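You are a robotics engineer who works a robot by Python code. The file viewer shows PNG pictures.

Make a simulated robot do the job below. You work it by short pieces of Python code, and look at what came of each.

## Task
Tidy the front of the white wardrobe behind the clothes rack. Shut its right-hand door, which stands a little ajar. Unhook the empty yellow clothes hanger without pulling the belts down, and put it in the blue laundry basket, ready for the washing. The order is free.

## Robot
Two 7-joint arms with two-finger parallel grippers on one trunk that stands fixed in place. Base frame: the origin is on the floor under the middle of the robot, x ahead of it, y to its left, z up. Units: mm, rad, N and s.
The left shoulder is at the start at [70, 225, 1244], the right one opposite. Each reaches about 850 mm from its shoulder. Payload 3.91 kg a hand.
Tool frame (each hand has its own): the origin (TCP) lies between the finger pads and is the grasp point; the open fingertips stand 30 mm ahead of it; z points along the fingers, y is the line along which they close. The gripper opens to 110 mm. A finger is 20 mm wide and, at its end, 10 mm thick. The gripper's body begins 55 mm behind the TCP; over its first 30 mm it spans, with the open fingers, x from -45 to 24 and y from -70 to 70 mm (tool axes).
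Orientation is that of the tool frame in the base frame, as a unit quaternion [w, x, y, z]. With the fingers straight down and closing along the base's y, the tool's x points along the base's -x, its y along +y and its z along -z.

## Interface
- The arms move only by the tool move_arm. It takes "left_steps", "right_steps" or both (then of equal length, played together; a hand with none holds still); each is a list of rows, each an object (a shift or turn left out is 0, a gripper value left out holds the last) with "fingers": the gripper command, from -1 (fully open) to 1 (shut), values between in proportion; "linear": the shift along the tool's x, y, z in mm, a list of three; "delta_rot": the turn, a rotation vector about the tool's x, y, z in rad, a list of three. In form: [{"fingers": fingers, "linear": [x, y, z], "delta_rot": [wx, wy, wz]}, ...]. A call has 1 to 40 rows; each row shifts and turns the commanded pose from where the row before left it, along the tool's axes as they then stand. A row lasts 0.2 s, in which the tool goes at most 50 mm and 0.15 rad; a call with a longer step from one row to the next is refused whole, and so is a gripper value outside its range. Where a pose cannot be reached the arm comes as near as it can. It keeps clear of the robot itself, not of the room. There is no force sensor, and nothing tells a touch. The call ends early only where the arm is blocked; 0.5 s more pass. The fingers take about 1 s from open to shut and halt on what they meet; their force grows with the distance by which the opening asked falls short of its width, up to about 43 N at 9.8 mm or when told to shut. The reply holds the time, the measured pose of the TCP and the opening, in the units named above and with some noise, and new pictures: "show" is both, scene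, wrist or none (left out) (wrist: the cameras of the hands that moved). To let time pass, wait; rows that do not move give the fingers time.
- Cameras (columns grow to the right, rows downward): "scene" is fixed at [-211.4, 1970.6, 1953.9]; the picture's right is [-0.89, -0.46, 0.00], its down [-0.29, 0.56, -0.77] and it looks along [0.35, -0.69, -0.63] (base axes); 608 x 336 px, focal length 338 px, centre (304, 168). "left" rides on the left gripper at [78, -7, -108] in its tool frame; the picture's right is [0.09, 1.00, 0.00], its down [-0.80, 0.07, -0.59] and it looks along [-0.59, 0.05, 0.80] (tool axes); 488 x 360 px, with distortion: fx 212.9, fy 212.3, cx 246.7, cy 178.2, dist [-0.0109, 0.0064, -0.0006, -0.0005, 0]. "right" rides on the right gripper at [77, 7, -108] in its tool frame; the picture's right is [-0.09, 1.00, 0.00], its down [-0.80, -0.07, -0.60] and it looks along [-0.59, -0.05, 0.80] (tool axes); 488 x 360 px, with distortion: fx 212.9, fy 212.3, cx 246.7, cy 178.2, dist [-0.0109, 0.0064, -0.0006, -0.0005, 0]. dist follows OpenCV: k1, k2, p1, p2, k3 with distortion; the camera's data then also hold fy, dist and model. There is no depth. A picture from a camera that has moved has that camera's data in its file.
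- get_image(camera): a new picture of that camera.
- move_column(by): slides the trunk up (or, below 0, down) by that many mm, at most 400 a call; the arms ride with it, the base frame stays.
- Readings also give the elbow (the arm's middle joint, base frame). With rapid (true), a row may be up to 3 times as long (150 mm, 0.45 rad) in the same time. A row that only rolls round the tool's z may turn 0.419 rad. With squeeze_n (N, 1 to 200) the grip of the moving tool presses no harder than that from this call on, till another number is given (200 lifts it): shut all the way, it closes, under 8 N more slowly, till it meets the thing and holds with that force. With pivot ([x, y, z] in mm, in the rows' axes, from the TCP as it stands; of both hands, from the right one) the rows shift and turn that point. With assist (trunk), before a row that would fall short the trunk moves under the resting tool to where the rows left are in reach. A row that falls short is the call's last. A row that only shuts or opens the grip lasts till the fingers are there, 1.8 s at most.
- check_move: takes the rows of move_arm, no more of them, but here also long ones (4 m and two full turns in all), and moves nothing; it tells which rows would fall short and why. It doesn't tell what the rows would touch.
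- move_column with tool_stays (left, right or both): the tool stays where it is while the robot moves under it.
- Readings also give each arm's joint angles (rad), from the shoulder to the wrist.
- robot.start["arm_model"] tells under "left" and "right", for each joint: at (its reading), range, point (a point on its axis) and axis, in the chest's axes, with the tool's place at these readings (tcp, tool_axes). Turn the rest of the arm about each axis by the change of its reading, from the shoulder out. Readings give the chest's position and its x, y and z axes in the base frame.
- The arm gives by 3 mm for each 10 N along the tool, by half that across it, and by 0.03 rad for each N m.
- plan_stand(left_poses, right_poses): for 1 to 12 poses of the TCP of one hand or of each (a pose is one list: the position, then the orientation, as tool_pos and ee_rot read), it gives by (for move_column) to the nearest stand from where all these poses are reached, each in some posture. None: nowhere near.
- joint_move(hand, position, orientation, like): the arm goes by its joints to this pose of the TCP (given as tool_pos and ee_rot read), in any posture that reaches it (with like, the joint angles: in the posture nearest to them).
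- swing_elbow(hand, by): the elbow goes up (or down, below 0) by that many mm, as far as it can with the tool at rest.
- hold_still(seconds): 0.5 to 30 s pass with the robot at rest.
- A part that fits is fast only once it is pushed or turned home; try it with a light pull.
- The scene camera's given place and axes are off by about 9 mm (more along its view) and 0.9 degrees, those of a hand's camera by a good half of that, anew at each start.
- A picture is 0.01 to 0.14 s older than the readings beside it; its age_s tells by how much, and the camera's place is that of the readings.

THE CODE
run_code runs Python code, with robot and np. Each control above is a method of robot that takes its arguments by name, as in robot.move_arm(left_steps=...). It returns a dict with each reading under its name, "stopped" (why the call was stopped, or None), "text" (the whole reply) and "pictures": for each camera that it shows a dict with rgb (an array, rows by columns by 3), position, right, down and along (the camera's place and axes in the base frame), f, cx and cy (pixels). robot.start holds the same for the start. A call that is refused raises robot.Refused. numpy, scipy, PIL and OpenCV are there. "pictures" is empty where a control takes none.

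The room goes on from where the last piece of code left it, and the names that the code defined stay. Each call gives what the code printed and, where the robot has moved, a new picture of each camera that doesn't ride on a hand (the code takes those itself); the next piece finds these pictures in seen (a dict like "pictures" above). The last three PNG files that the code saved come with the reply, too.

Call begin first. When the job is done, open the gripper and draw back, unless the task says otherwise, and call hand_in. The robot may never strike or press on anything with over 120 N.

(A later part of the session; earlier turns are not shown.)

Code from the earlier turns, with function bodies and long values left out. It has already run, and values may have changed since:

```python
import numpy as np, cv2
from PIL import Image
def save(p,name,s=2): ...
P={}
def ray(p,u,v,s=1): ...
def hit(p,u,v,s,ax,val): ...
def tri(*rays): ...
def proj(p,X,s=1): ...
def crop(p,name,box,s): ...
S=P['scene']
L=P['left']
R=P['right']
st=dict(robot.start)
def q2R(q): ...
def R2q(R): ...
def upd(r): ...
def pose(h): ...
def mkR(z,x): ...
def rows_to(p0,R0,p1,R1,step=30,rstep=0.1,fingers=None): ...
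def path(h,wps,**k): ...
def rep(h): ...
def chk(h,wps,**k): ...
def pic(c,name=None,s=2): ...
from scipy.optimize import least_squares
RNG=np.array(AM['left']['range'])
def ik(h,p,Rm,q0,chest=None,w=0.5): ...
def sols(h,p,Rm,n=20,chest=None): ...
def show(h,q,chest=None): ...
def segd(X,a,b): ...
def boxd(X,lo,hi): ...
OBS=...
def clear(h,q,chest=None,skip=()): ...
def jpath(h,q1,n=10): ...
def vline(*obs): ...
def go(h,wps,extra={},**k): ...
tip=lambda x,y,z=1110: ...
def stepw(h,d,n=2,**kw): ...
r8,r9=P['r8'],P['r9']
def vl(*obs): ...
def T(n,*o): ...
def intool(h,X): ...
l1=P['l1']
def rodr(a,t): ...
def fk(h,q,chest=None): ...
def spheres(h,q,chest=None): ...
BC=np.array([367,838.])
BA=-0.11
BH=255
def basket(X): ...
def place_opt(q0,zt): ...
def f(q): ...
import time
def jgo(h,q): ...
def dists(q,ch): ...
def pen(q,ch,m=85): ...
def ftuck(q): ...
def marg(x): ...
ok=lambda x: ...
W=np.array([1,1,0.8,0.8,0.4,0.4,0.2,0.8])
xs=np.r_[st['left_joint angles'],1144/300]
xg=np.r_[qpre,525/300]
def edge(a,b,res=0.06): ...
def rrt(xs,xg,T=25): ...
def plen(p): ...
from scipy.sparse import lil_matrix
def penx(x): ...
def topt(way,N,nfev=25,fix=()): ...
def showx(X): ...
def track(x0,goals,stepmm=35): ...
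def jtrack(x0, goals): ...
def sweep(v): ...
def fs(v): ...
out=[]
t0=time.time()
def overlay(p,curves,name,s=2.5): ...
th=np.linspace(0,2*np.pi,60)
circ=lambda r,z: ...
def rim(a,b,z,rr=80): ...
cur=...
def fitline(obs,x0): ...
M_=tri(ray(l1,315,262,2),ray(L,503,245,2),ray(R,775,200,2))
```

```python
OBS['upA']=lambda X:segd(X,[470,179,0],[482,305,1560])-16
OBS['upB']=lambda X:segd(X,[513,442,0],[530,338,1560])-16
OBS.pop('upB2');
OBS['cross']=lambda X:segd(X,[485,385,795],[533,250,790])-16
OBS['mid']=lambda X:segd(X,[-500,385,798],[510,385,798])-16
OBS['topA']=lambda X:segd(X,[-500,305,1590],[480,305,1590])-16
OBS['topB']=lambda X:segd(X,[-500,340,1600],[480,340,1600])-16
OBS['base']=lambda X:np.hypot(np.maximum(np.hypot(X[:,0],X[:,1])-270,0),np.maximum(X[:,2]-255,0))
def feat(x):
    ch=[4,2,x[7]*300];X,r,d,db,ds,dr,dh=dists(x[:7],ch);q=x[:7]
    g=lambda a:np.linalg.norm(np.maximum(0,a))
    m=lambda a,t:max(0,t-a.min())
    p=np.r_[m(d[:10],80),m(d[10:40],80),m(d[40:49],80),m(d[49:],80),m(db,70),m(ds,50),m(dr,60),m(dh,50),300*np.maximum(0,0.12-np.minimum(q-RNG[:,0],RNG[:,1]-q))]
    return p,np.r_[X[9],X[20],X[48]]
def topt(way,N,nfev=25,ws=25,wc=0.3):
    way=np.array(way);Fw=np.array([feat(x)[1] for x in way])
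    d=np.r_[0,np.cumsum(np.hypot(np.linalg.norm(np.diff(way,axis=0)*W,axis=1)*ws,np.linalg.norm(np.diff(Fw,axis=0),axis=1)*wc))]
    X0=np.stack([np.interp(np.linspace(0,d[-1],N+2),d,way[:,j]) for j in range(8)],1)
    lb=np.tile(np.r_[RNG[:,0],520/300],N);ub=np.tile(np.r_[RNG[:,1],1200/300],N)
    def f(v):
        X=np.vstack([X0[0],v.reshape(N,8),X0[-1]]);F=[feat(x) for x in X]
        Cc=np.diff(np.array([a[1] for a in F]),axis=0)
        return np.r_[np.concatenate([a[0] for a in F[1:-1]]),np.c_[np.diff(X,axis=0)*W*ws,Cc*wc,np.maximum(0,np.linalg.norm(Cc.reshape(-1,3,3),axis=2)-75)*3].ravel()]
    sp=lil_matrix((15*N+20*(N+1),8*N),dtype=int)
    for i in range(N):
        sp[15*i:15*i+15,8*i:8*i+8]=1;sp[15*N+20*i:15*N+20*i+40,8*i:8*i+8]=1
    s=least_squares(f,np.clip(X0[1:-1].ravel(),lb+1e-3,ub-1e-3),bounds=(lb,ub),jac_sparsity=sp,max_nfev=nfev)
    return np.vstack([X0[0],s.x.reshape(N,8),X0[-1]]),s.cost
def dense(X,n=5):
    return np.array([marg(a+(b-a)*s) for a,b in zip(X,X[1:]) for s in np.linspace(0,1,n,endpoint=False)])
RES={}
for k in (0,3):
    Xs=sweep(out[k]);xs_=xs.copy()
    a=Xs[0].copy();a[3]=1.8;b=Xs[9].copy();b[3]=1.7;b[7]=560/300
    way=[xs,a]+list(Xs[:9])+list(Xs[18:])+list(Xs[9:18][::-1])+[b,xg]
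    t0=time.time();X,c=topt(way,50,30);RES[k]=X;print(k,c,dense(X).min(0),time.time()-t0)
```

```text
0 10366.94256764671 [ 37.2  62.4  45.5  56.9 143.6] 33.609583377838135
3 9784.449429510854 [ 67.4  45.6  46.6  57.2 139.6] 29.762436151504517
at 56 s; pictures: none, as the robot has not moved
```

```python
showx(RES[3])
```

```text
)
1 [0.37, 1.92, -0.98, 1.59, 0.42, 0.35, -0.28] 1138 tcp [ 530.  588. 1012.] [1.0, -0.2, -0.3] el [  50.  513. 1222.] [101. 655. 320. 317. 226.] ('knobs', 'hanger')
2 [0.6, 1.91, -1.02, 1.64, -0.02, 0.56, -0.32] 1140 tcp [506. 549. 989.] [0.8, -0.3, -0.5] el [  31.  513. 1216.] [ 79. 611. 317. 317. 219.] ('upB', 'hanger')
3 [0.81, 1.88, -1.05, 1.71, -0.47, 0.62, -0.33] 1146 tcp [474. 507. 972.] [0.7, -0.4, -0.6] el [  23.  516. 1206.] [ 80. 587. 315. 317. 217.] ('upB', 'hanger')
4 [0.96, 1.86, -1.07, 1.79, -0.81, 0.62, -0.01] 1149 tcp [440. 466. 962.] [0.5, -0.5, -0.7] el [  21.  518. 1196.] [ 80. 595. 311. 317. 216.] ('upB', 'hanger')
5 [1.08, 1.82, -1.09, 1.87, -1.07, 0.6, 0.09] 1150 tcp [405. 426. 958.] [0.3, -0.5, -0.8] el [  24.  520. 1185.] [ 81. 618. 303. 317. 217.] ('upB', 'body')
6 [1.17, 1.79, -1.11, 1.97, -1.27, 0.59, 0.12] 1150 tcp [371. 388. 957.] [0.2, -0.5, -0.8] el [  30.  522. 1176.] [ 79. 641. 251. 317. 217.] ('mid', 'hanger')
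7 [1.24, 1.76, -1.15, 2.07, -1.35, 0.64, 0.41] 1150 tcp [343. 344. 957.] [0.0, -0.6, -0.8] el [  38.  523. 1170.] [ 79. 675. 211. 317. 216.] ('mid', 'hanger')
8 [1.29, 1.73, -1.21, 2.18, -1.35, 0.68, 0.39] 1151 tcp [317. 299. 954.] [-0.1, -0.6, -0.8] el [  46.  524. 1165.] [ 76. 690. 164. 299. 198.] ('mid', 'hanger')
9 [1.34, 1.65, -1.3, 2.26, -1.35, 0.68, 0.44] 1148 tcp [292. 258. 940.] [-0.2, -0.6, -0.8] el [  66.  526. 1155.] [ 77. 698. 124. 287. 183.] ('upA', 'body')
10 [1.43, 1.56, -1.39, 2.32, -1.35, 0.65, 0.47] 1138 tcp [281. 225. 925.] [-0.3, -0.6, -0.8] el [  95.  525. 1138.] [ 79. 701.  99. 274. 179.] ('mid', 'hanger')
11 [1.56, 1.45, -1.51, 2.36, -1.35, 0.61, 0.54] 1121 tcp [276. 199. 906.] [-0.3, -0.5, -0.8] el [ 127.  521. 1121.] [ 80. 694.  86. 247. 182.] ('mid', 'hanger')
12 [1.72, 1.34, -1.63, 2.38, -1.35, 0.61, 0.62] 1093 tcp [270. 180. 884.] [-0.3, -0.4, -0.8] el [ 159.  512. 1104.] [ 82. 688.  76. 222. 177.] ('mid', 'hanger')
13 [1.89, 1.21, -1.73, 2.39, -1.34, 0.69, 0.63] 1054 tcp [264. 163. 864.] [-0.4, -0.4, -0.9] el [ 189.  499. 1089.] [ 80. 674.  70. 195. 161.] ('mid', 'hanger')
14 [2.02, 1.09, -1.77, 2.4, -1.33, 0.77, 0.62] 1011 tcp [258. 148. 842.] [-0.4, -0.3, -0.9] el [ 214.  481. 1075.] [ 78. 661.  60. 169. 144.] ('upA', 'cam')
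15 [2.11, 0.96, -1.78, 2.4, -1.32, 0.79, 0.53] 973 tcp [260. 137. 816.] [-0.4, -0.2, -0.9] el [ 234.  460. 1065.] [ 78. 641.  49. 149. 140.] ('upA', 'cam')
16 [2.18, 0.86, -1.79, 2.39, -1.33, 0.78, 0.51] 941 tcp [266. 131. 789.] [-0.3, -0.1, -0.9] el [ 247.  440. 1057.] [ 82. 625.  50. 138. 142.] ('upA', 'cam')
17 [2.21, 0.76, -1.8, 2.39, -1.33, 0.76, 0.53] 914 tcp [268. 125. 762.] [-0.3, -0.0, -1.0] el [ 258.  418. 1048.] [ 90. 614.  50. 129. 147.] ('upA', 'cam')
18 [2.23, 0.67, -1.81, 2.38, -1.33, 0.72, 0.55] 892 tcp [270. 119. 736.] [-0.2, 0.0, -1.0] el [ 269.  396. 1040.] [100. 602.  50. 120. 155.] ('mid', 'upper')
19 [2.25, 0.58, -1.81, 2.38, -1.32, 0.69, 0.57] 871 tcp [271. 113. 709.] [-0.2, 0.1, -1.0] el [ 278.  374. 1031.] [ 91. 592.  50. 110. 163.] ('mid', 'upper')
20 [2.26, 0.49, -1.82, 2.38, -1.32, 0.66, 0.59] 851 tcp [272. 107. 683.] [-0.1, 0.2, -1.0] el [ 286.  350. 1020.] [ 84. 582.  50.  95. 171.] ('mid', 'upper')
21 [2.26, 0.41, -1.83, 2.37, -1.32, 0.63, 0.59] 833 tcp [272. 101. 658.] [-0.1, 0.2, -1.0] el [ 292.  327. 1009.] [ 80. 573.  50.  82. 179.] ('mid', 'upper')
22 [2.26, 0.32, -1.84, 2.36, -1.32, 0.59, 0.59] 817 tcp [272.  95. 632.] [-0.1, 0.3, -1.0] el [299. 302. 997.] [ 79. 565.  50.  71. 188.] ('mid', 'upper')
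23 [2.25, 0.25, -1.85, 2.35, -1.31, 0.55, 0.59] 799 tcp [272.  90. 606.] [-0.0, 0.3, -1.0] el [304. 280. 981.] [ 78. 556.  50.  64. 197.] ('mid', 'upper')
24 [2.25, 0.18, -1.85, 2.34, -1.31, 0.53, 0.58] 777 tcp [271.  84. 578.] [0.0, 0.3, -0.9] el [306. 261. 960.] [ 77. 548.  50.  60. 203.] ('mid', 'upper')
25 [2.25, 0.13, -1.84, 2.34, -1.31, 0.5, 0.58] 753 tcp [270.  78. 550.] [0.1, 0.3, -0.9] el [308. 247. 936.] [ 78. 538.  50.  59. 208.] ('mid', 'upper')
26 [2.24, 0.11, -1.83, 2.33, -1.31, 0.48, 0.58] 727 tcp [269.  71. 521.] [0.1, 0.3, -0.9] el [309. 238. 909.] [ 79. 528.  50.  59. 213.] ('mid', 'upper')
27 [2.23, 0.09, -1.82, 2.33, -1.31, 0.46, 0.58] 700 tcp [269.  64. 491.] [0.1, 0.3, -0.9] el [311. 233. 880.] [ 79. 518.  50.  59. 219.] ('mid', 'upper')
28 [2.21, 0.08, -1.81, 2.33, -1.31, 0.43, 0.59] 674 tcp [268.  57. 462.] [0.1, 0.3, -1.0] el [314. 231. 850.] [ 80. 509.  50.  59. 224.] ('mid', 'upper')
29 [2.19, 0.08, -1.8, 2.32, -1.31, 0.4, 0.61] 648 tcp [268.  50. 433.] [0.1, 0.3, -1.0] el [319. 231. 818.] [ 79. 502.  49.  59. 225.] ('mid', 'upper')
30 [2.16, 0.09, -1.77, 2.32, -1.32, 0.36, 0.66] 620 tcp [268.  40. 405.] [0.1, 0.2, -1.0] el [324. 234. 782.] [ 76. 496.  49.  59. 226.] ('mid', 'upper')
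31 [2.11, 0.15, -1.71, 2.33, -1.35, 0.33, 0.75] 589 tcp [269.  31. 382.] [0.1, 0.1, -1.0] el [330. 251. 740.] [ 70. 491.  49.  58. 226.] ('mid', 'upper')
32 [2.05, 0.26, -1.65, 2.33, -1.35, 0.38, 0.89] 560 tcp [266.  26. 366.] [0.0, 0.1, -1.0] el [334. 283. 694.] [ 70. 488.  47.  58. 219.] ('mid', 'upper')
33 [2.05, 0.41, -1.57, 2.33, -1.35, 0.52, 0.96] 528 tcp [265.  35. 364.] [-0.1, -0.0, -1.0] el [322. 327. 658.] [ 76. 454.  50.  64. 189.] ('mid', 'upper')
34 [2.01, 0.57, -1.57, 2.37, -1.35, 0.55, 0.86] 531 tcp [269.  59. 368.] [-0.1, -0.1, -1.0] el [309. 370. 644.] [ 79. 419.  54.  82. 187.] ('mid', 'upper')
35 [2.0, 0.73, -1.6, 2.39, -1.32, 0.59, 0.87] 536 tcp [272.  83. 373.] [-0.2, -0.1, -1.0] el [286. 411. 633.] [ 89. 388.  63. 105. 176.] ('base', 'fing')
36 [1.99, 0.89, -1.62, 2.39, -1.33, 0.66, 0.99] 538 tcp [275. 109. 380.] [-0.3, -0.2, -0.9] el [257. 446. 620.] [ 79. 359.  78. 126. 155.] ('upA', 'cam')
37 [1.92, 1.06, -1.63, 2.4, -1.35, 0.65, 0.95] 554 tcp [281. 136. 384.] [-0.3, -0.3, -0.9] el [224. 478. 608.] [ 80. 335.  78. 158. 159.] ('upA', 'wrist')
38 [1.75, 1.24, -1.59, 2.4, -1.35, 0.55, 0.74] 583 tcp [285. 163. 385.] [-0.3, -0.4, -0.9] el [184. 503. 603.] [ 78. 321.  87. 196. 186.] ('upA', 'wrist')
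39 [1.58, 1.4, -1.49, 2.37, -1.35, 0.52, 0.28] 599 tcp [290. 193. 384.] [-0.2, -0.5, -0.9] el [142. 517. 601.] [ 79. 315.  90. 227. 185.] ('upA', 'hanger')
40 [1.44, 1.53, -1.39, 2.32, -1.35, 0.53, 0.18] 606 tcp [298. 230. 382.] [-0.2, -0.5, -0.8] el [102. 524. 605.] [ 79. 319. 103. 265. 189.] ('upA', 'body')
41 [1.35, 1.63, -1.31, 2.24, -1.35, 0.53, 0.23] 603 tcp [314. 273. 380.] [-0.1, -0.5, -0.9] el [ 72. 526. 608.] [ 81. 285. 140. 308. 205.] ('upA', 'body')
42 [1.28, 1.72, -1.24, 2.16, -1.35, 0.53, 0.31] 597 tcp [328. 321. 377.] [-0.0, -0.5, -0.9] el [ 48. 525. 611.] [104. 243. 183. 317. 220.] ('upB', 'body')
43 [1.22, 1.79, -1.18, 2.06, -1.35, 0.53, 0.37] 590 tcp [339. 373. 376.] [0.1, -0.5, -0.9] el [ 30. 522. 613.] [ 85. 209. 227. 317. 220.] ('upB', 'body')
44 [1.17, 1.84, -1.14, 1.95, -1.35, 0.51, 0.41] 583 tcp [348. 428. 375.] [0.1, -0.4, -0.9] el [ 17. 519. 614.] [ 91. 152. 272. 317. 221.] ('upB', 'body')
45 [1.14, 1.87, -1.11, 1.83, -1.35, 0.48, 0.42] 577 tcp [353. 484. 374.] [0.2, -0.3, -0.9] el [ 10. 517. 614.] [113. 102. 308. 317. 222.] ('basket', 'hanger')
46 [1.12, 1.88, -1.09, 1.7, -1.35, 0.42, 0.4] 572 tcp [355. 542. 376.] [0.3, -0.2, -0.9] el [  7. 516. 613.] [106.  72. 316. 317. 224.] ('basket', 'hanger')
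47 [1.1, 1.88, -1.06, 1.57, -1.35, 0.34, 0.22] 568 tcp [354. 601. 378.] [0.3, -0.1, -0.9] el [  9. 516. 610.] [129.  69. 323. 317. 226.] ('basket', 'hanger')
48 [1.08, 1.86, -1.02, 1.44, -1.35, 0.21, -0.66] 562 tcp [348. 662. 380.] [0.3, 0.0, -0.9] el [ 14. 517. 604.] [135.  69. 331. 317. 228.] ('basket', 'hanger')
49 [1.05, 1.82, -0.98, 1.29, -1.35, 0.1, -0.79] 554 tcp [337. 718. 377.] [0.3, 0.1, -0.9] el [ 25. 520. 593.] [145.  66. 340. 317. 229.] ('basket', 'hanger')
50 [1.03, 1.76, -0.96, 1.12, -1.35, -0.08, -1.64] 541 tcp [317. 774. 358.] [0.2, 0.3, -0.9] el [ 41. 523. 572.] [163.  68. 348. 317. 230.] ('basket', 'hanger')
51 [1.04, 1.66, -0.88, 0.9, -1.45, -0.28, -1.42] 525 tcp [287. 807. 336.] [0.1, 0.3, -0.9] el [ 66. 525. 542.] [187.  60. 357. 317. 228.] ('basket', 'hanger')
at 56 s; pictures: none, as the robot has not moved
```

```python
XP=RES[3]
def cur(): return np.r_[st['left_joint angles'],st['chest position'][2]/300]
def segm(a,b,n=6): return np.array([marg(a+(b-a)*s) for s in np.linspace(0,1,n)]).min(0)
MIN=np.array([50,35,35,35,35])
def do(xb,usetrunk=True):
    a=cur();xb=xb.copy()
    if not usetrunk or abs(xb[7]-a[7])*300<8: xb[7]=a[7]
    m1=np.r_[xb[:7],a[7]];m2=np.r_[a[:7],xb[7]]
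    o1=np.minimum(segm(a,m1),segm(m1,xb));o2=np.minimum(segm(a,m2),segm(m2,xb))
    first=(o1-MIN).min()>=(o2-MIN).min() if abs(o1[0]-o2[0])<1 else o1[0]>o2[0]
    o=o1 if first else o2
    if (o<MIN).any(): print('TOO CLOSE',o);return False
    def col():
        by=xb[7]*300-st['chest position'][2]
        if abs(by)>=8:
            r=upd(robot.move_column(by=float(by)))
            if r['stopped']:print('COL STOP',r['text']);return False
        return True
    def arm():
        _,t,T_,_=fk('left',xb[:7])
        r=upd(robot.joint_move(hand='left',position=[float(v) for v in t],orientation=R2q(T_),like=[float(v) for v in xb[:7]]))
        if r['stopped']:print('ARM STOP',r['text']);return False
        return True
    okk=(arm() and col()) if first else (col() and arm())
    dq=np.abs(cur()-xb)[:7].max()
    print('tcp',pose('left')[0].round(),'chest',st['chest position'][2],'w',st['left_gripper_width'],'dq',round(dq,2),'plan',o.round(),'now',marg(cur()).round())
    return okk and dq<0.2
for i in (2,4,6):
    if not do(XP[i]):break
pic('left','l14')
```

```text
tcp [506. 550. 993.] chest 1145.3 w 6.9 dq 0.02 plan [ 80. 615. 317. 317. 219.] now [ 79. 618. 316. 317. 219.]
tcp [439. 466. 960.] chest 1145.0 w 6.9 dq 0.02 plan [ 65. 579. 311. 317. 216.] now [ 81. 593. 309. 317. 216.]
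tcp [369. 388. 954.] chest 1144.9 w 6.9 dq 0.02 plan [ 75. 593. 252. 317. 216.] now [ 75. 638. 247. 317. 217.]
at 61 s; pictures: scene, l14.png
```

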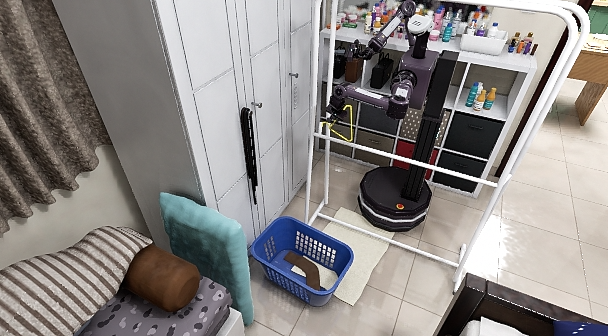

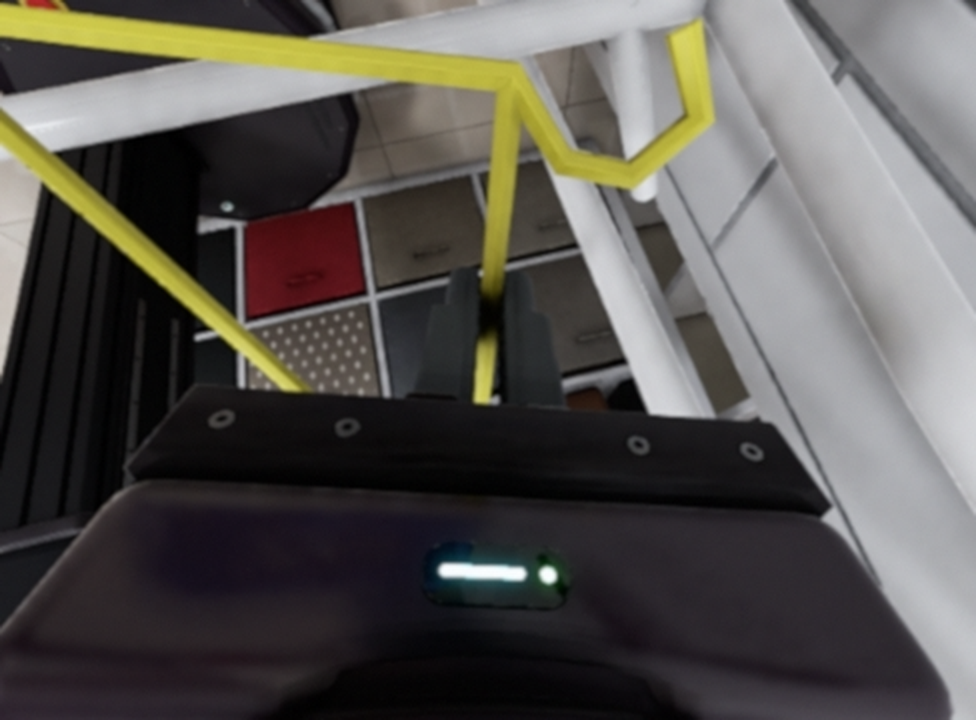

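```python
for i in (8,10,12,13,14):
    if not do(XP[i]):break
pic('left','l15');s=pic('scene');crop(s,'a.png',(290,0,490,240),4)
```

```text
tcp [314. 299. 948.] chest 1144.1 w 6.9 dq 0.03 plan [ 61. 638. 164. 299. 198.] now [ 72. 688. 160. 298. 193.]
tcp [279. 225. 931.] chest 1146.7 w 6.9 dq 0.21 plan [ 72. 688.  99. 274. 179.] now [ 82. 709.  96. 274. 178.]
at 64 s; pictures: scene, l15.png, a.png
```

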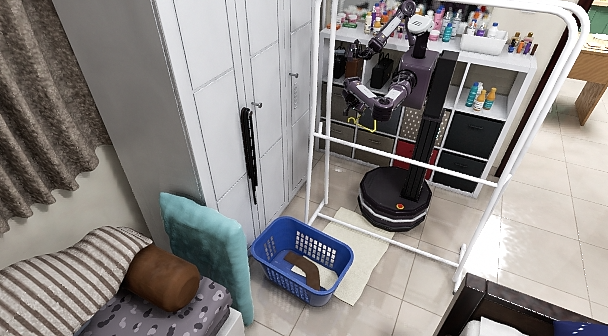

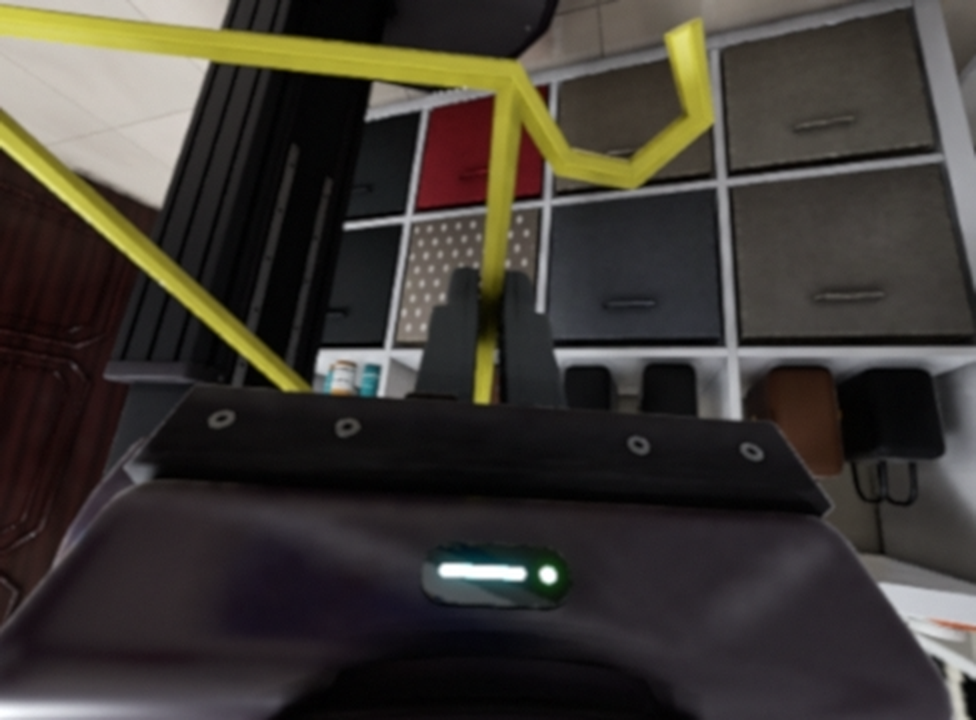

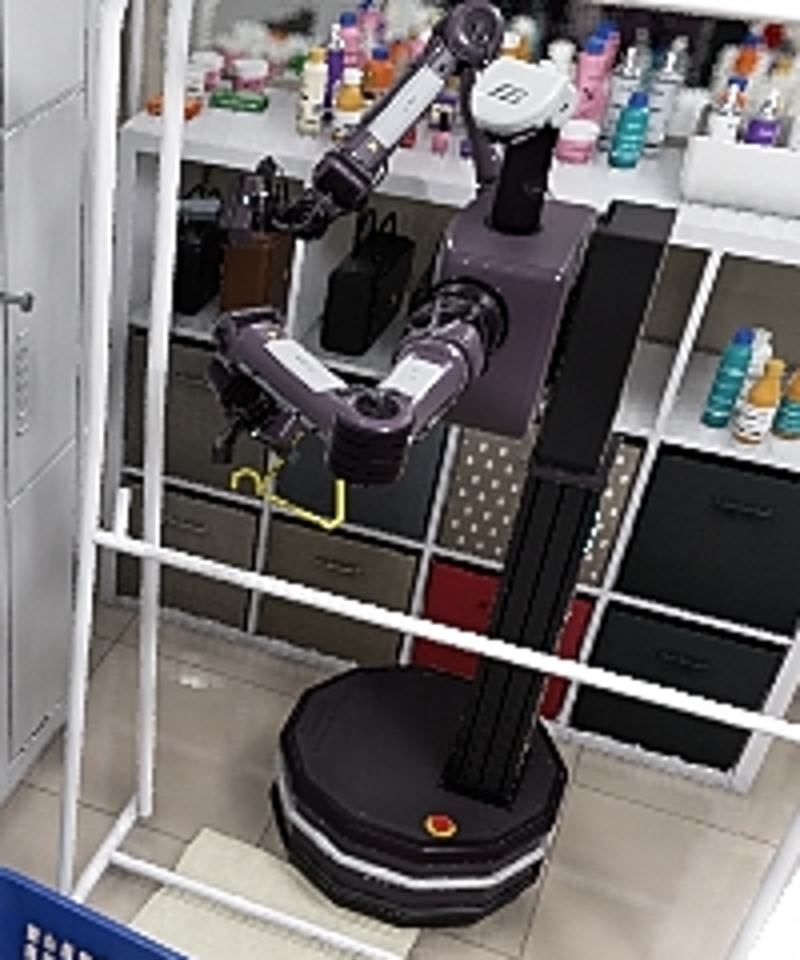

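```python
rep('left');print(np.round(XP[10],2))
c=np.array(st['chest position'])
def boxc(lo,hi):
    o=[]
    for ax in range(3):
        for i in (0,1):
            for j in (0,1):
                a=list(lo);b=list(lo);b[ax]=hi[ax];k=[m for m in range(3) if m!=ax]
                for m,t in zip(k,(i,j)): a[m]=b[m]=(lo,hi)[t][m]
                o.append([np.array(a)+c,np.array(b)+c])
    return o
X_,r_,nm_=spheres('left',st['left_joint angles'])
overlay(s,boxc([-60,-160,-330],[110,160,100])+[X_[49:]],'a.png',5)
Image.open('a.png').crop((1600,0,2400,900)).save('a.png')
```

```text
left tcp [278.9 224.9 931.4] z [-0.25, -0.56, -0.79] x [0.28, 0.74, -0.62] w 6.9 q [1.222, 1.569, -1.185, 2.335, -1.333, 0.642, 0.485] elbow [88.8, 527.3, 1148.6] chest [2.7, 1.8, 1146.7] stopped None
[ 1.4  1.6 -1.4  2.3 -1.4  0.7  0.5  3.8]
at 64 s; pictures: a.png
```

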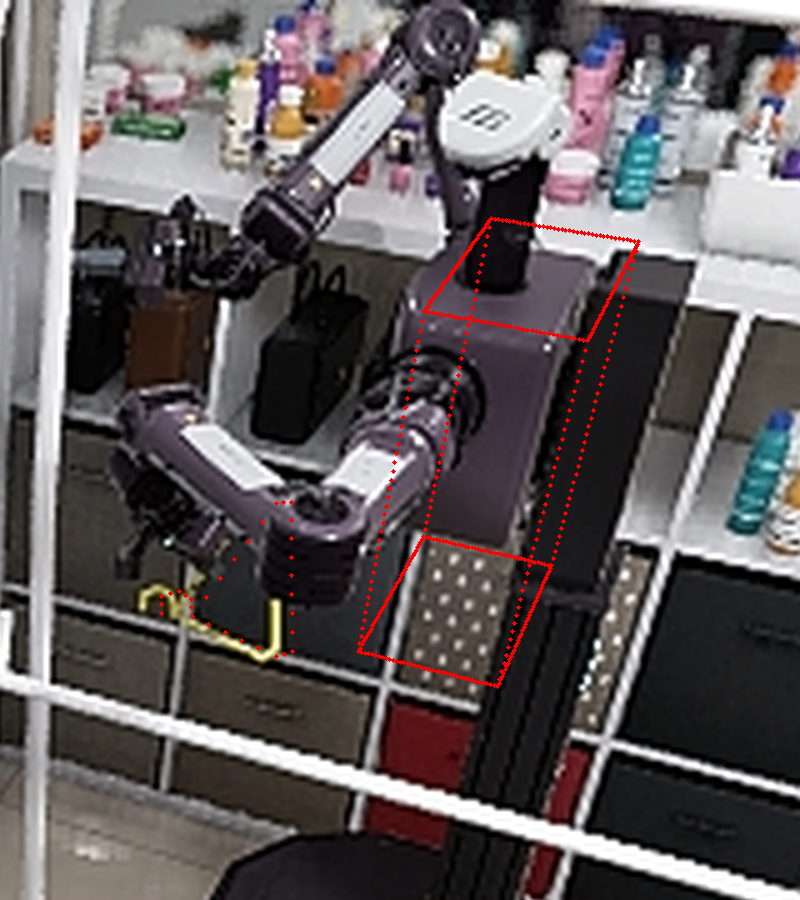

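```python
def do2(xb):
    try: r=do(xb)
    except robot.Refused as e: print('REFUSED',e);return False
    if st['stopped']: return False
    e=np.linalg.norm(fk('left',xb[:7])[0][3]-np.array(st['left_elbow']))
    if not r: print('   elbow off by',round(e))
    return (r or e<25) and st['left_gripper_width']>4
for i in (12,13,14,16,18,20,22):
    if not do2(XP[i]):print('halt at',i);break
print(clear('right',st['right_joint angles']))
pic('left','l16');s=pic('scene');crop(s,'a.png',(290,0,490,240),4)
```

```text
tcp [268. 179. 887.] chest 1093.8 w 6.9 dq 0.06 plan [ 82. 688.  77. 222. 177.] now [ 85. 692.  74. 221. 174.]
tcp [265. 162. 864.] chest 1055.5 w 6.9 dq 0.02 plan [ 80. 675.  70. 195. 161.] now [ 82. 678.  68. 193. 160.]
tcp [259. 148. 843.] chest 1011.8 w 6.9 dq 0.07 plan [ 78. 661.  60. 169. 144.] now [ 81. 664.  57. 169. 142.]
tcp [264. 130. 790.] chest 940.1 w 6.9 dq 0.15 plan [ 78. 625.  50. 138. 142.] now [ 85. 630.  47. 138. 139.]
tcp [270. 117. 736.] chest 894.6 w 6.9 dq 0.06 plan [ 85. 602.  47. 120. 139.] now [104. 605.  48. 119. 155.]
tcp [270. 106. 684.] chest 851.5 w 6.9 dq 0.07 plan [ 85. 582.  48.  95. 155.] now [ 87. 585.  46.  97. 168.]
tcp [273.  93. 636.] chest 819.0 w 6.9 dq 0.02 plan [ 79. 565.  46.  71. 168.] now [ 80. 569.  48.  72. 186.]
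[(85, 'shelf', 'upper'), (141, 'ward', 'fing'), (247, 'upA', 'body')]
at 81 s; pictures: scene, l16.png, a.png
```

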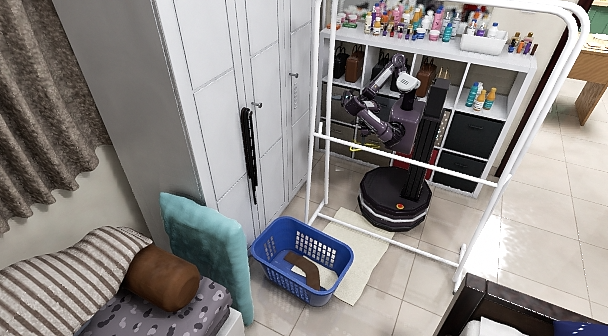

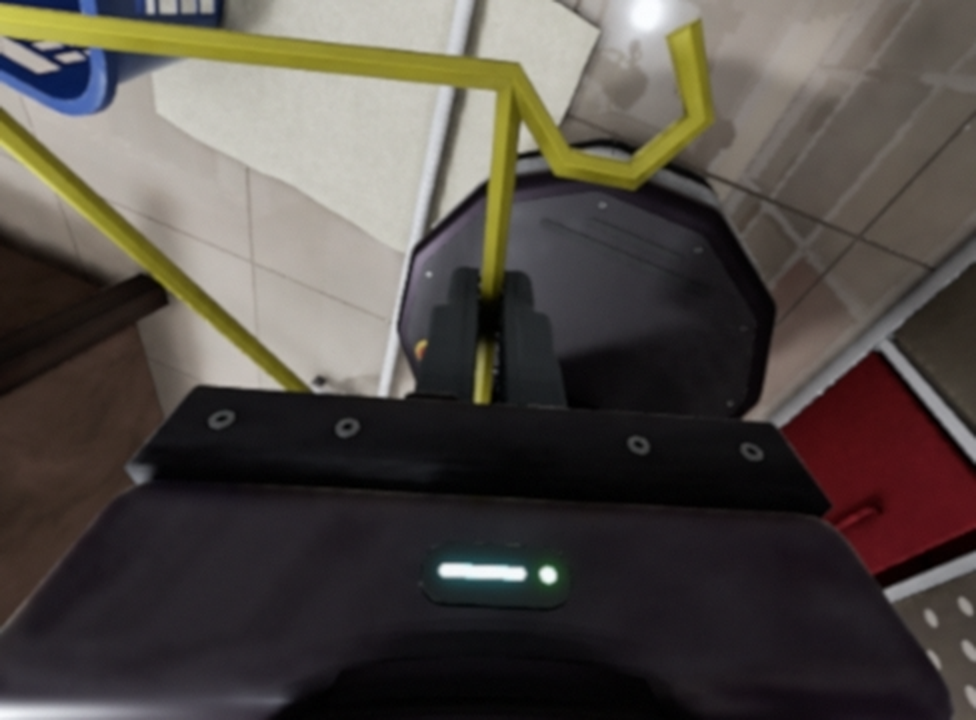

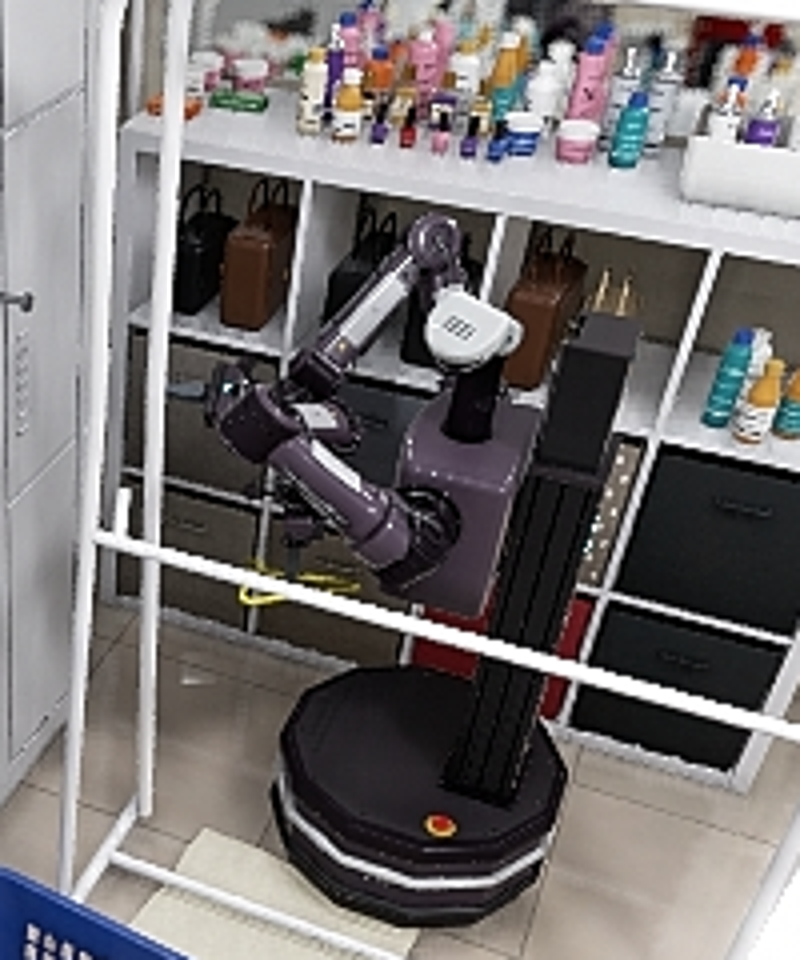

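```python
for i in (24,26,28,30,31,32,33):
    if not do2(XP[i]):print('halt at',i);break
print(clear('right',st['right_joint angles']),st['trunk travel left (down, up)'])
pic('left','l17');s=pic('scene');crop(s,'a.png',(290,40,490,280),4)
```

```text
tcp [272.  81. 579.] chest 779.0 w 6.9 dq 0.07 plan [ 77. 548.  48.  60. 186.] now [ 80. 550.  47.  61. 202.]
tcp [268.  69. 523.] chest 726.9 w 6.9 dq 0.04 plan [ 79. 528.  47.  59. 202.] now [ 82. 533.  47.  61. 209.]
tcp [267.  55. 461.] chest 674.2 w 6.9 dq 0.04 plan [ 80. 509.  47.  59. 209.] now [ 83. 511.  47.  61. 223.]
tcp [267.  39. 407.] chest 620.1 w 6.9 dq 0.05 plan [ 75. 496.  47.  59. 223.] now [ 80. 498.  45.  62. 225.]
tcp [268.  29. 384.] chest 591.1 w 6.9 dq 0.09 plan [ 70. 489.  45.  58. 225.] now [ 70. 493.  47.  60. 226.]
tcp [263.  26. 366.] chest 557.9 w 6.9 dq 0.08 plan [ 64. 486.  45.  58. 219.] now [ 59. 488.  44.  61. 219.]
tcp [264.  33. 365.] chest 528.6 w 6.9 dq 0.07 plan [ 51. 455.  44.  60. 189.] now [ 60. 463.  48.  62. 189.]
[(84, 'shelf', 'upper'), (141, 'ward', 'fing'), (213, 'base', 'upper')] [-23.0, 917.0]
at 96 s; pictures: scene, l17.png, a.png
```

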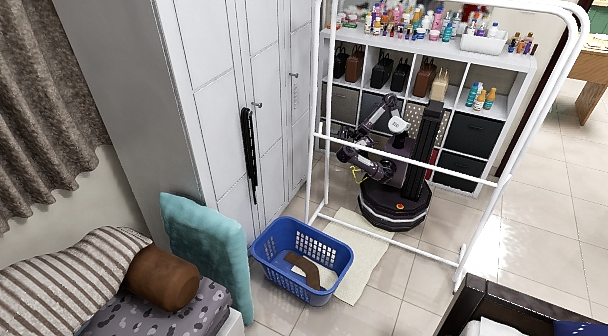

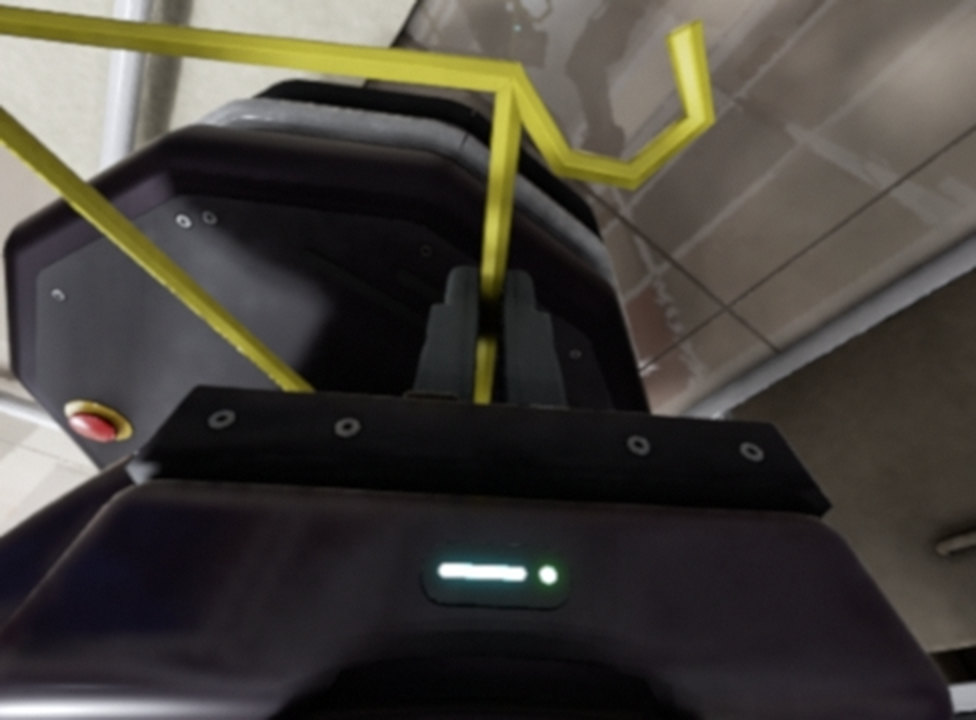

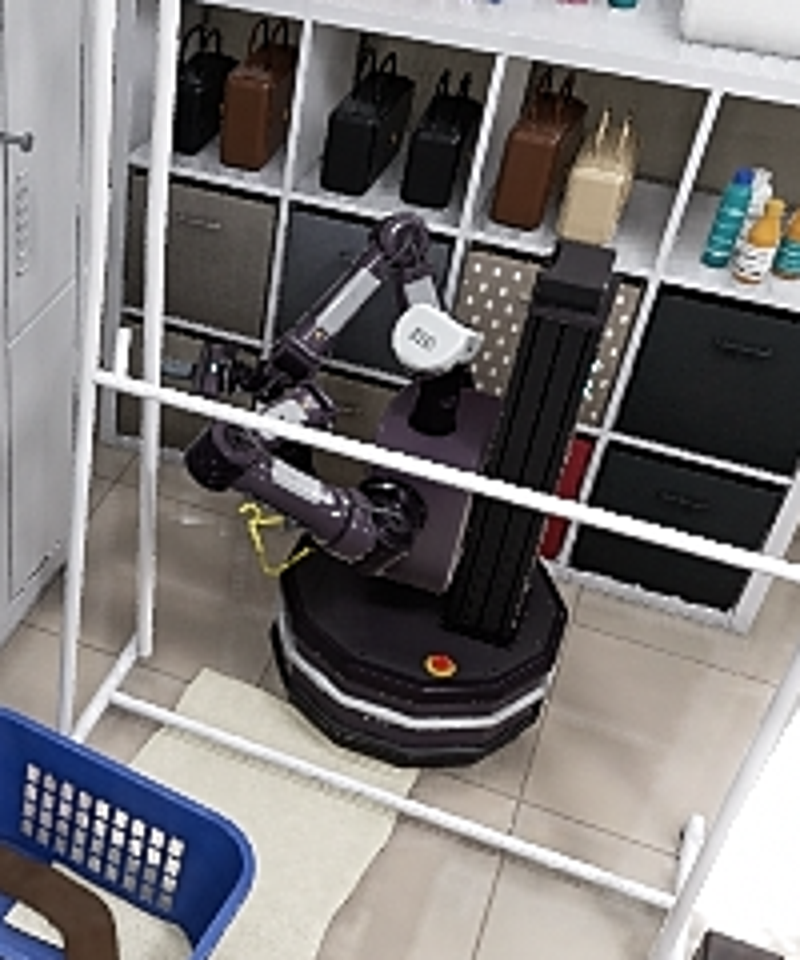

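```python
rep('left')
for i in (34,36,37,38,39,41,43,45,47):
    if not do2(XP[i]):print('halt at',i);break
rep('left')
pic('left','l18');s=pic('scene');crop(s,'a.png',(240,90,440,330),4)
```

```text
left tcp [264.1  32.8 364.9] z [-0.08, -0.01, -1.0] x [0.85, 0.52, -0.07] w 6.9 q [2.119, 0.401, -1.625, 2.337, -1.276, 0.543, 0.983] elbow [311.7, 323.8, 676.3] chest [2.4, -0.9, 528.6] stopped None
tcp [268.  56. 367.] chest 528.6 w 6.9 dq 0.06 plan [ 60. 418.  48.  62. 187.] now [ 68. 429.  51.  81. 185.]
tcp [275. 108. 381.] chest 535.6 w 6.9 dq 0.14 plan [ 68. 352.  51.  81. 155.] now [ 82. 380.  76. 124. 151.]
tcp [277. 135. 380.] chest 552.0 w 6.9 dq 0.08 plan [ 78. 320.  76. 124. 151.] now [ 84. 343.  74. 158. 158.]
tcp [282. 162. 387.] chest 582.7 w 6.9 dq 0.16 plan [ 77. 322.  74. 158. 158.] now [ 81. 335.  84. 194. 181.]
tcp [288. 192. 386.] chest 599.6 w 6.9 dq 0.03 plan [ 79. 316.  84. 194. 181.] now [ 82. 315.  87. 225. 184.]
tcp [313. 273. 377.] chest 602.7 w 6.9 dq 0.1 plan [ 71. 283.  87. 225. 184.] now [ 83. 286. 137. 307. 206.]
tcp [336. 373. 378.] chest 595.2 w 6.9 dq 0.05 plan [ 83. 209. 137. 307. 206.] now [ 88. 212. 225. 317. 220.]
tcp [351. 484. 376.] chest 573.8 w 6.9 dq 0.03 plan [ 84. 103. 225. 317. 220.] now [116. 104. 307. 317. 222.]
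tcp [352. 601. 384.] chest 575.3 w 6.9 dq 0.05 plan [108.  75. 307. 317. 222.] now [116.  77. 321. 317. 225.]
left tcp [351.7 601.3 383.5] z [0.31, -0.13, -0.94] x [-0.37, 0.89, -0.25] w 6.9 q [1.044, 1.908, -1.037, 1.597, -1.309, 0.368, 0.237] elbow [3.5, 511.5, 623.8] chest [1.6, 0.6, 575.3] stopped None
at 111 s; pictures: scene, l18.png, a.png
```

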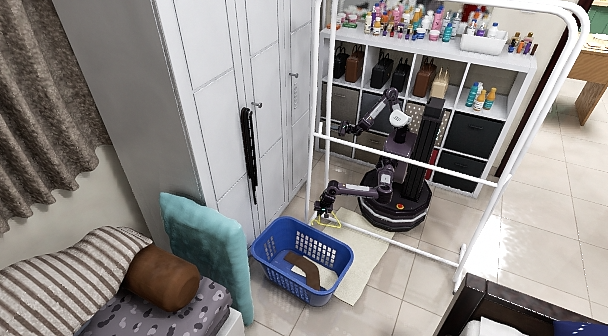

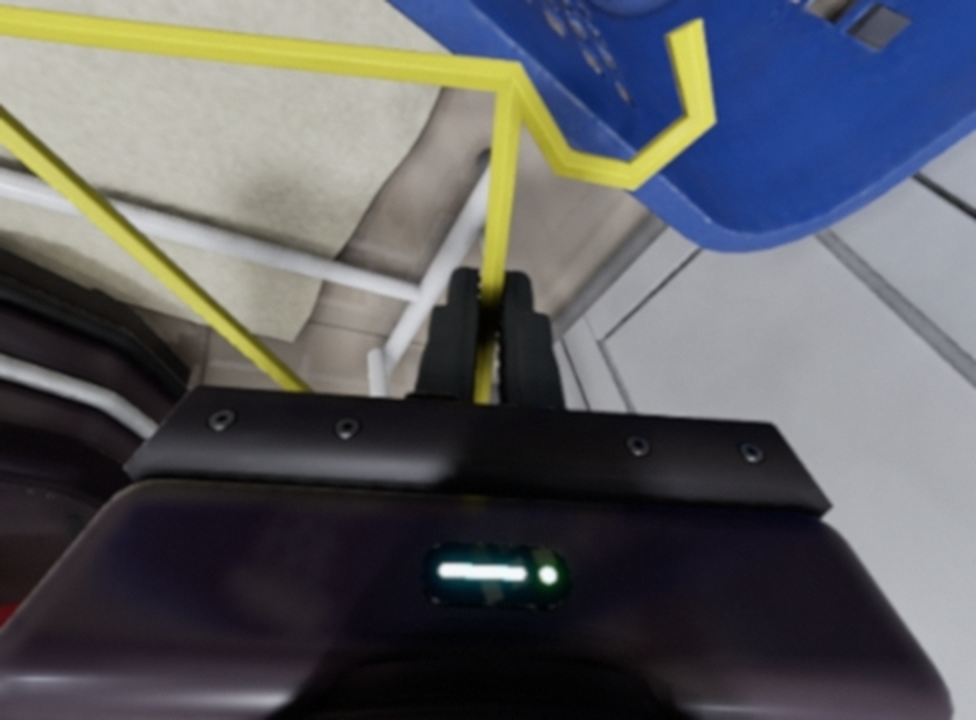

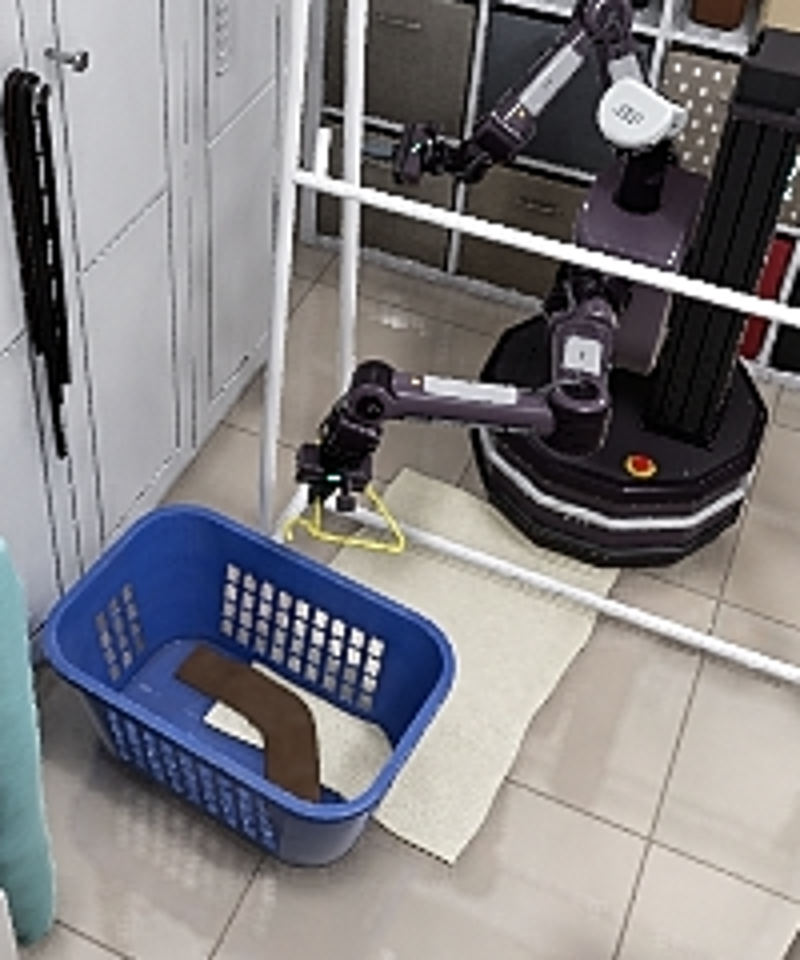

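```python
for i in (49,50):
    if not do2(XP[i]):print('halt at',i);break
rep('left')
l19=pic('left','l19')
cv=[rim(265,175,BH),rim(215,125,5)]
overlay(P['l18'],cv,'b.png',2);overlay(l19,cv,'c.png',2)
s=pic('scene');crop(s,'a.png',(240,150,400,320),5)
```

```text
tcp [335. 716. 376.] chest 551.6 w 6.9 dq 0.03 plan [116.  59. 321. 317. 225.] now [145.  67. 338. 317. 229.]
tcp [314. 774. 353.] chest 538.4 w 6.9 dq 0.05 plan [145.  55. 338. 317. 229.] now [162.  63. 346. 317. 230.]
left tcp [313.7 774.3 352.9] z [0.2, 0.3, -0.93] x [0.82, 0.47, 0.32] w 6.9 q [0.977, 1.792, -0.949, 1.157, -1.318, -0.047, -1.614] elbow [37.0, 518.9, 575.9] chest [1.8, 1.7, 538.4] stopped None
at 117 s; pictures: scene, b.png, c.png, a.png
```

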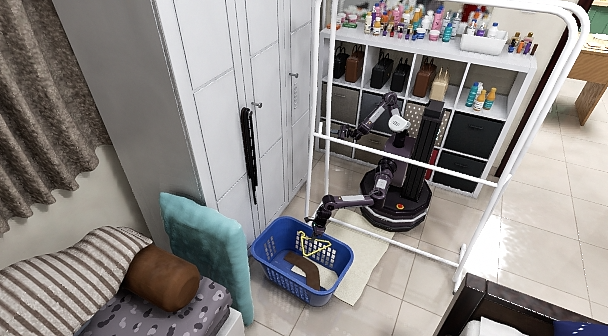

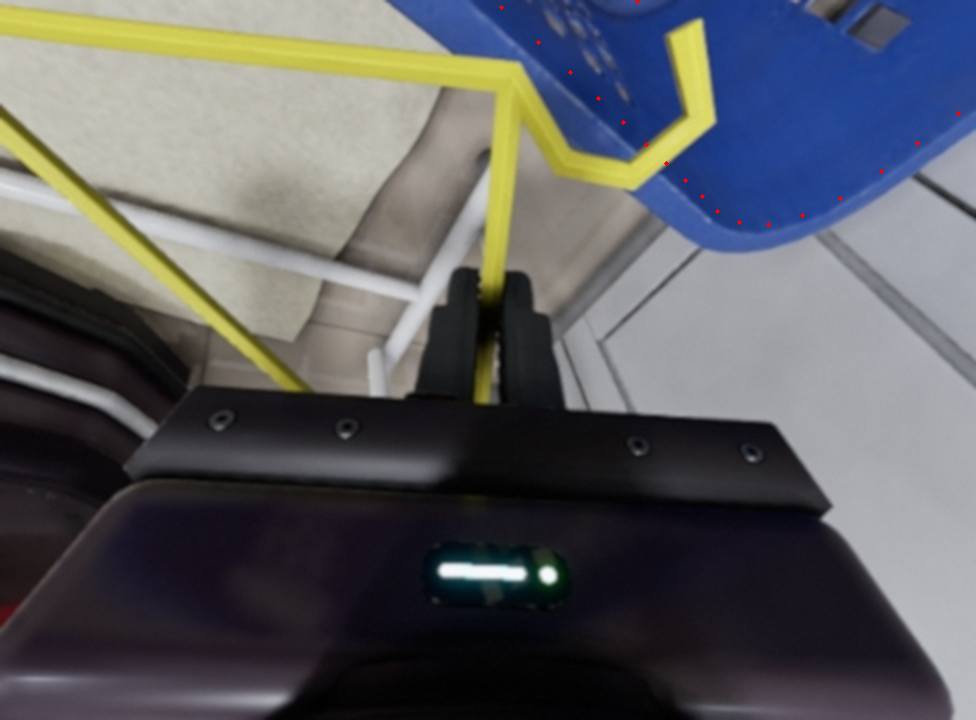

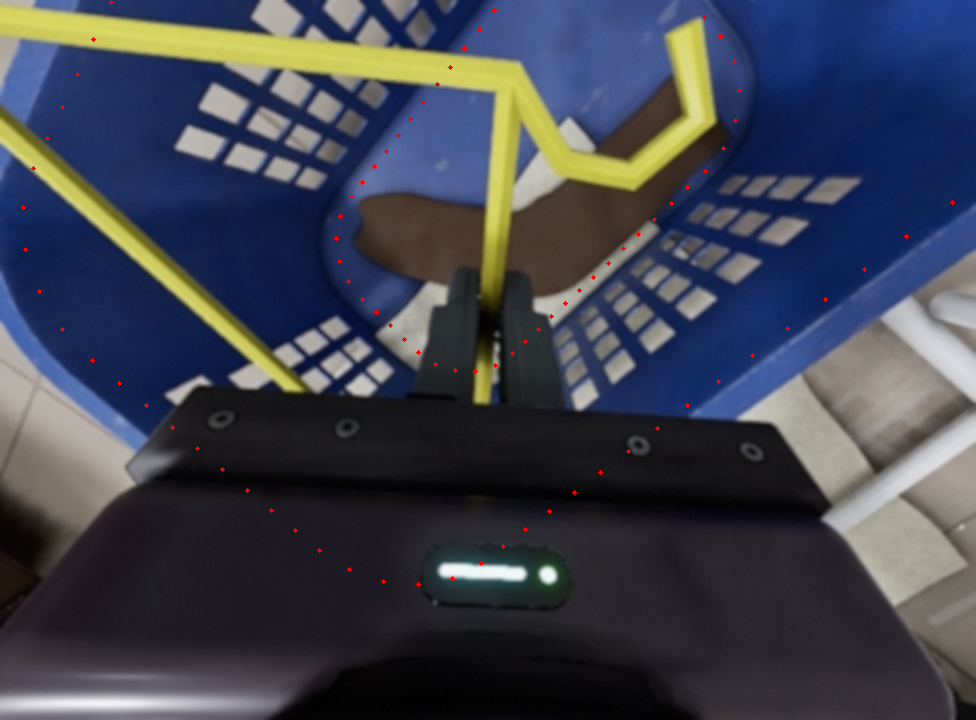

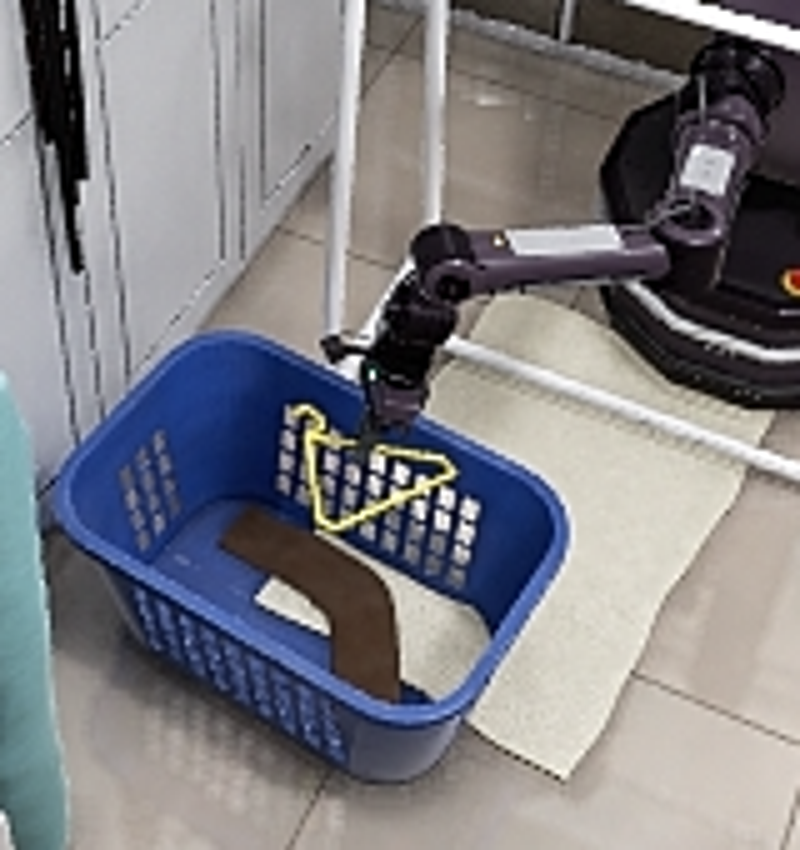

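```python
l18=P['l18']
ob=[(l18,u,v) for u,v in((472,5),(620,135),(700,213),(745,233),(830,210),(970,120))]+[(l19,u,v) for u,v in((972,219),(850,302),(700,408),(42,80),(6,210),(8,285),(60,352),(140,428))]+[(l1,u,v) for u,v in((552,30),(533,120),(515,210),(530,245),(600,258),(645,243),(703,130),(747,30))]+[(R,u,v) for u,v in((760,150),(790,178),(860,178),(900,148),(955,50))]
def fr(v):
    cx,cy,an,a,b,z,rr=v;X=np.array([hit(p,u,w,2,2,z) for p,u,w in ob]);dd=np.array([np.linalg.norm(x-p['position']) for x,(p,_,_) in zip(X,ob)])
    c,s=np.cos(an),np.sin(an);d=X[:,:2]-[cx,cy];u=d[:,0]*c+d[:,1]*s;w=-d[:,0]*s+d[:,1]*c
    qx=np.abs(u)-a+rr;qy=np.abs(w)-b+rr
    return (np.hypot(np.maximum(qx,0),np.maximum(qy,0))+np.minimum(np.maximum(qx,qy),0)-rr)*400/dd
s_=least_squares(fr,[367,838,-0.11,265,175,255,80]);print(np.round(s_.x,2).tolist(),s_.fun)
print('sock end',tri(ray(l1,546,175,2),ray(L,618,162,2),ray(l19,702,103,2)),'toe',tri(ray(l1,650,52,2),ray(l19,358,222,2)),'corner',tri(ray(l1,586,148,2),ray(l19,570,117,2)))
```

```text
[360.9, 835.94, -0.14, 267.58, 175.07, 264.2, 90.54] [ 5.3 -1.  -1.   0.3 -0.6  3.   0.5 -1.9 -3.6  3.8 -3.   5.2 -2.9 -0.2  3.4  0.9 -2.8 -1.3 -5.2 -6.  -1.9  1.6  0.4  1.8  0.  -3.1 -4.4]
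sock end (array([502. , 739.2,  35.8]), array([10.7,  5.3, 16. ])) toe (array([204.2, 976.9, -81.7]), array([11.1, 11.1])) corner (array([424.5, 826. ,  59.8]), array([11.6, 11.6]))
at 117 s; pictures: none, as the robot has not moved
```

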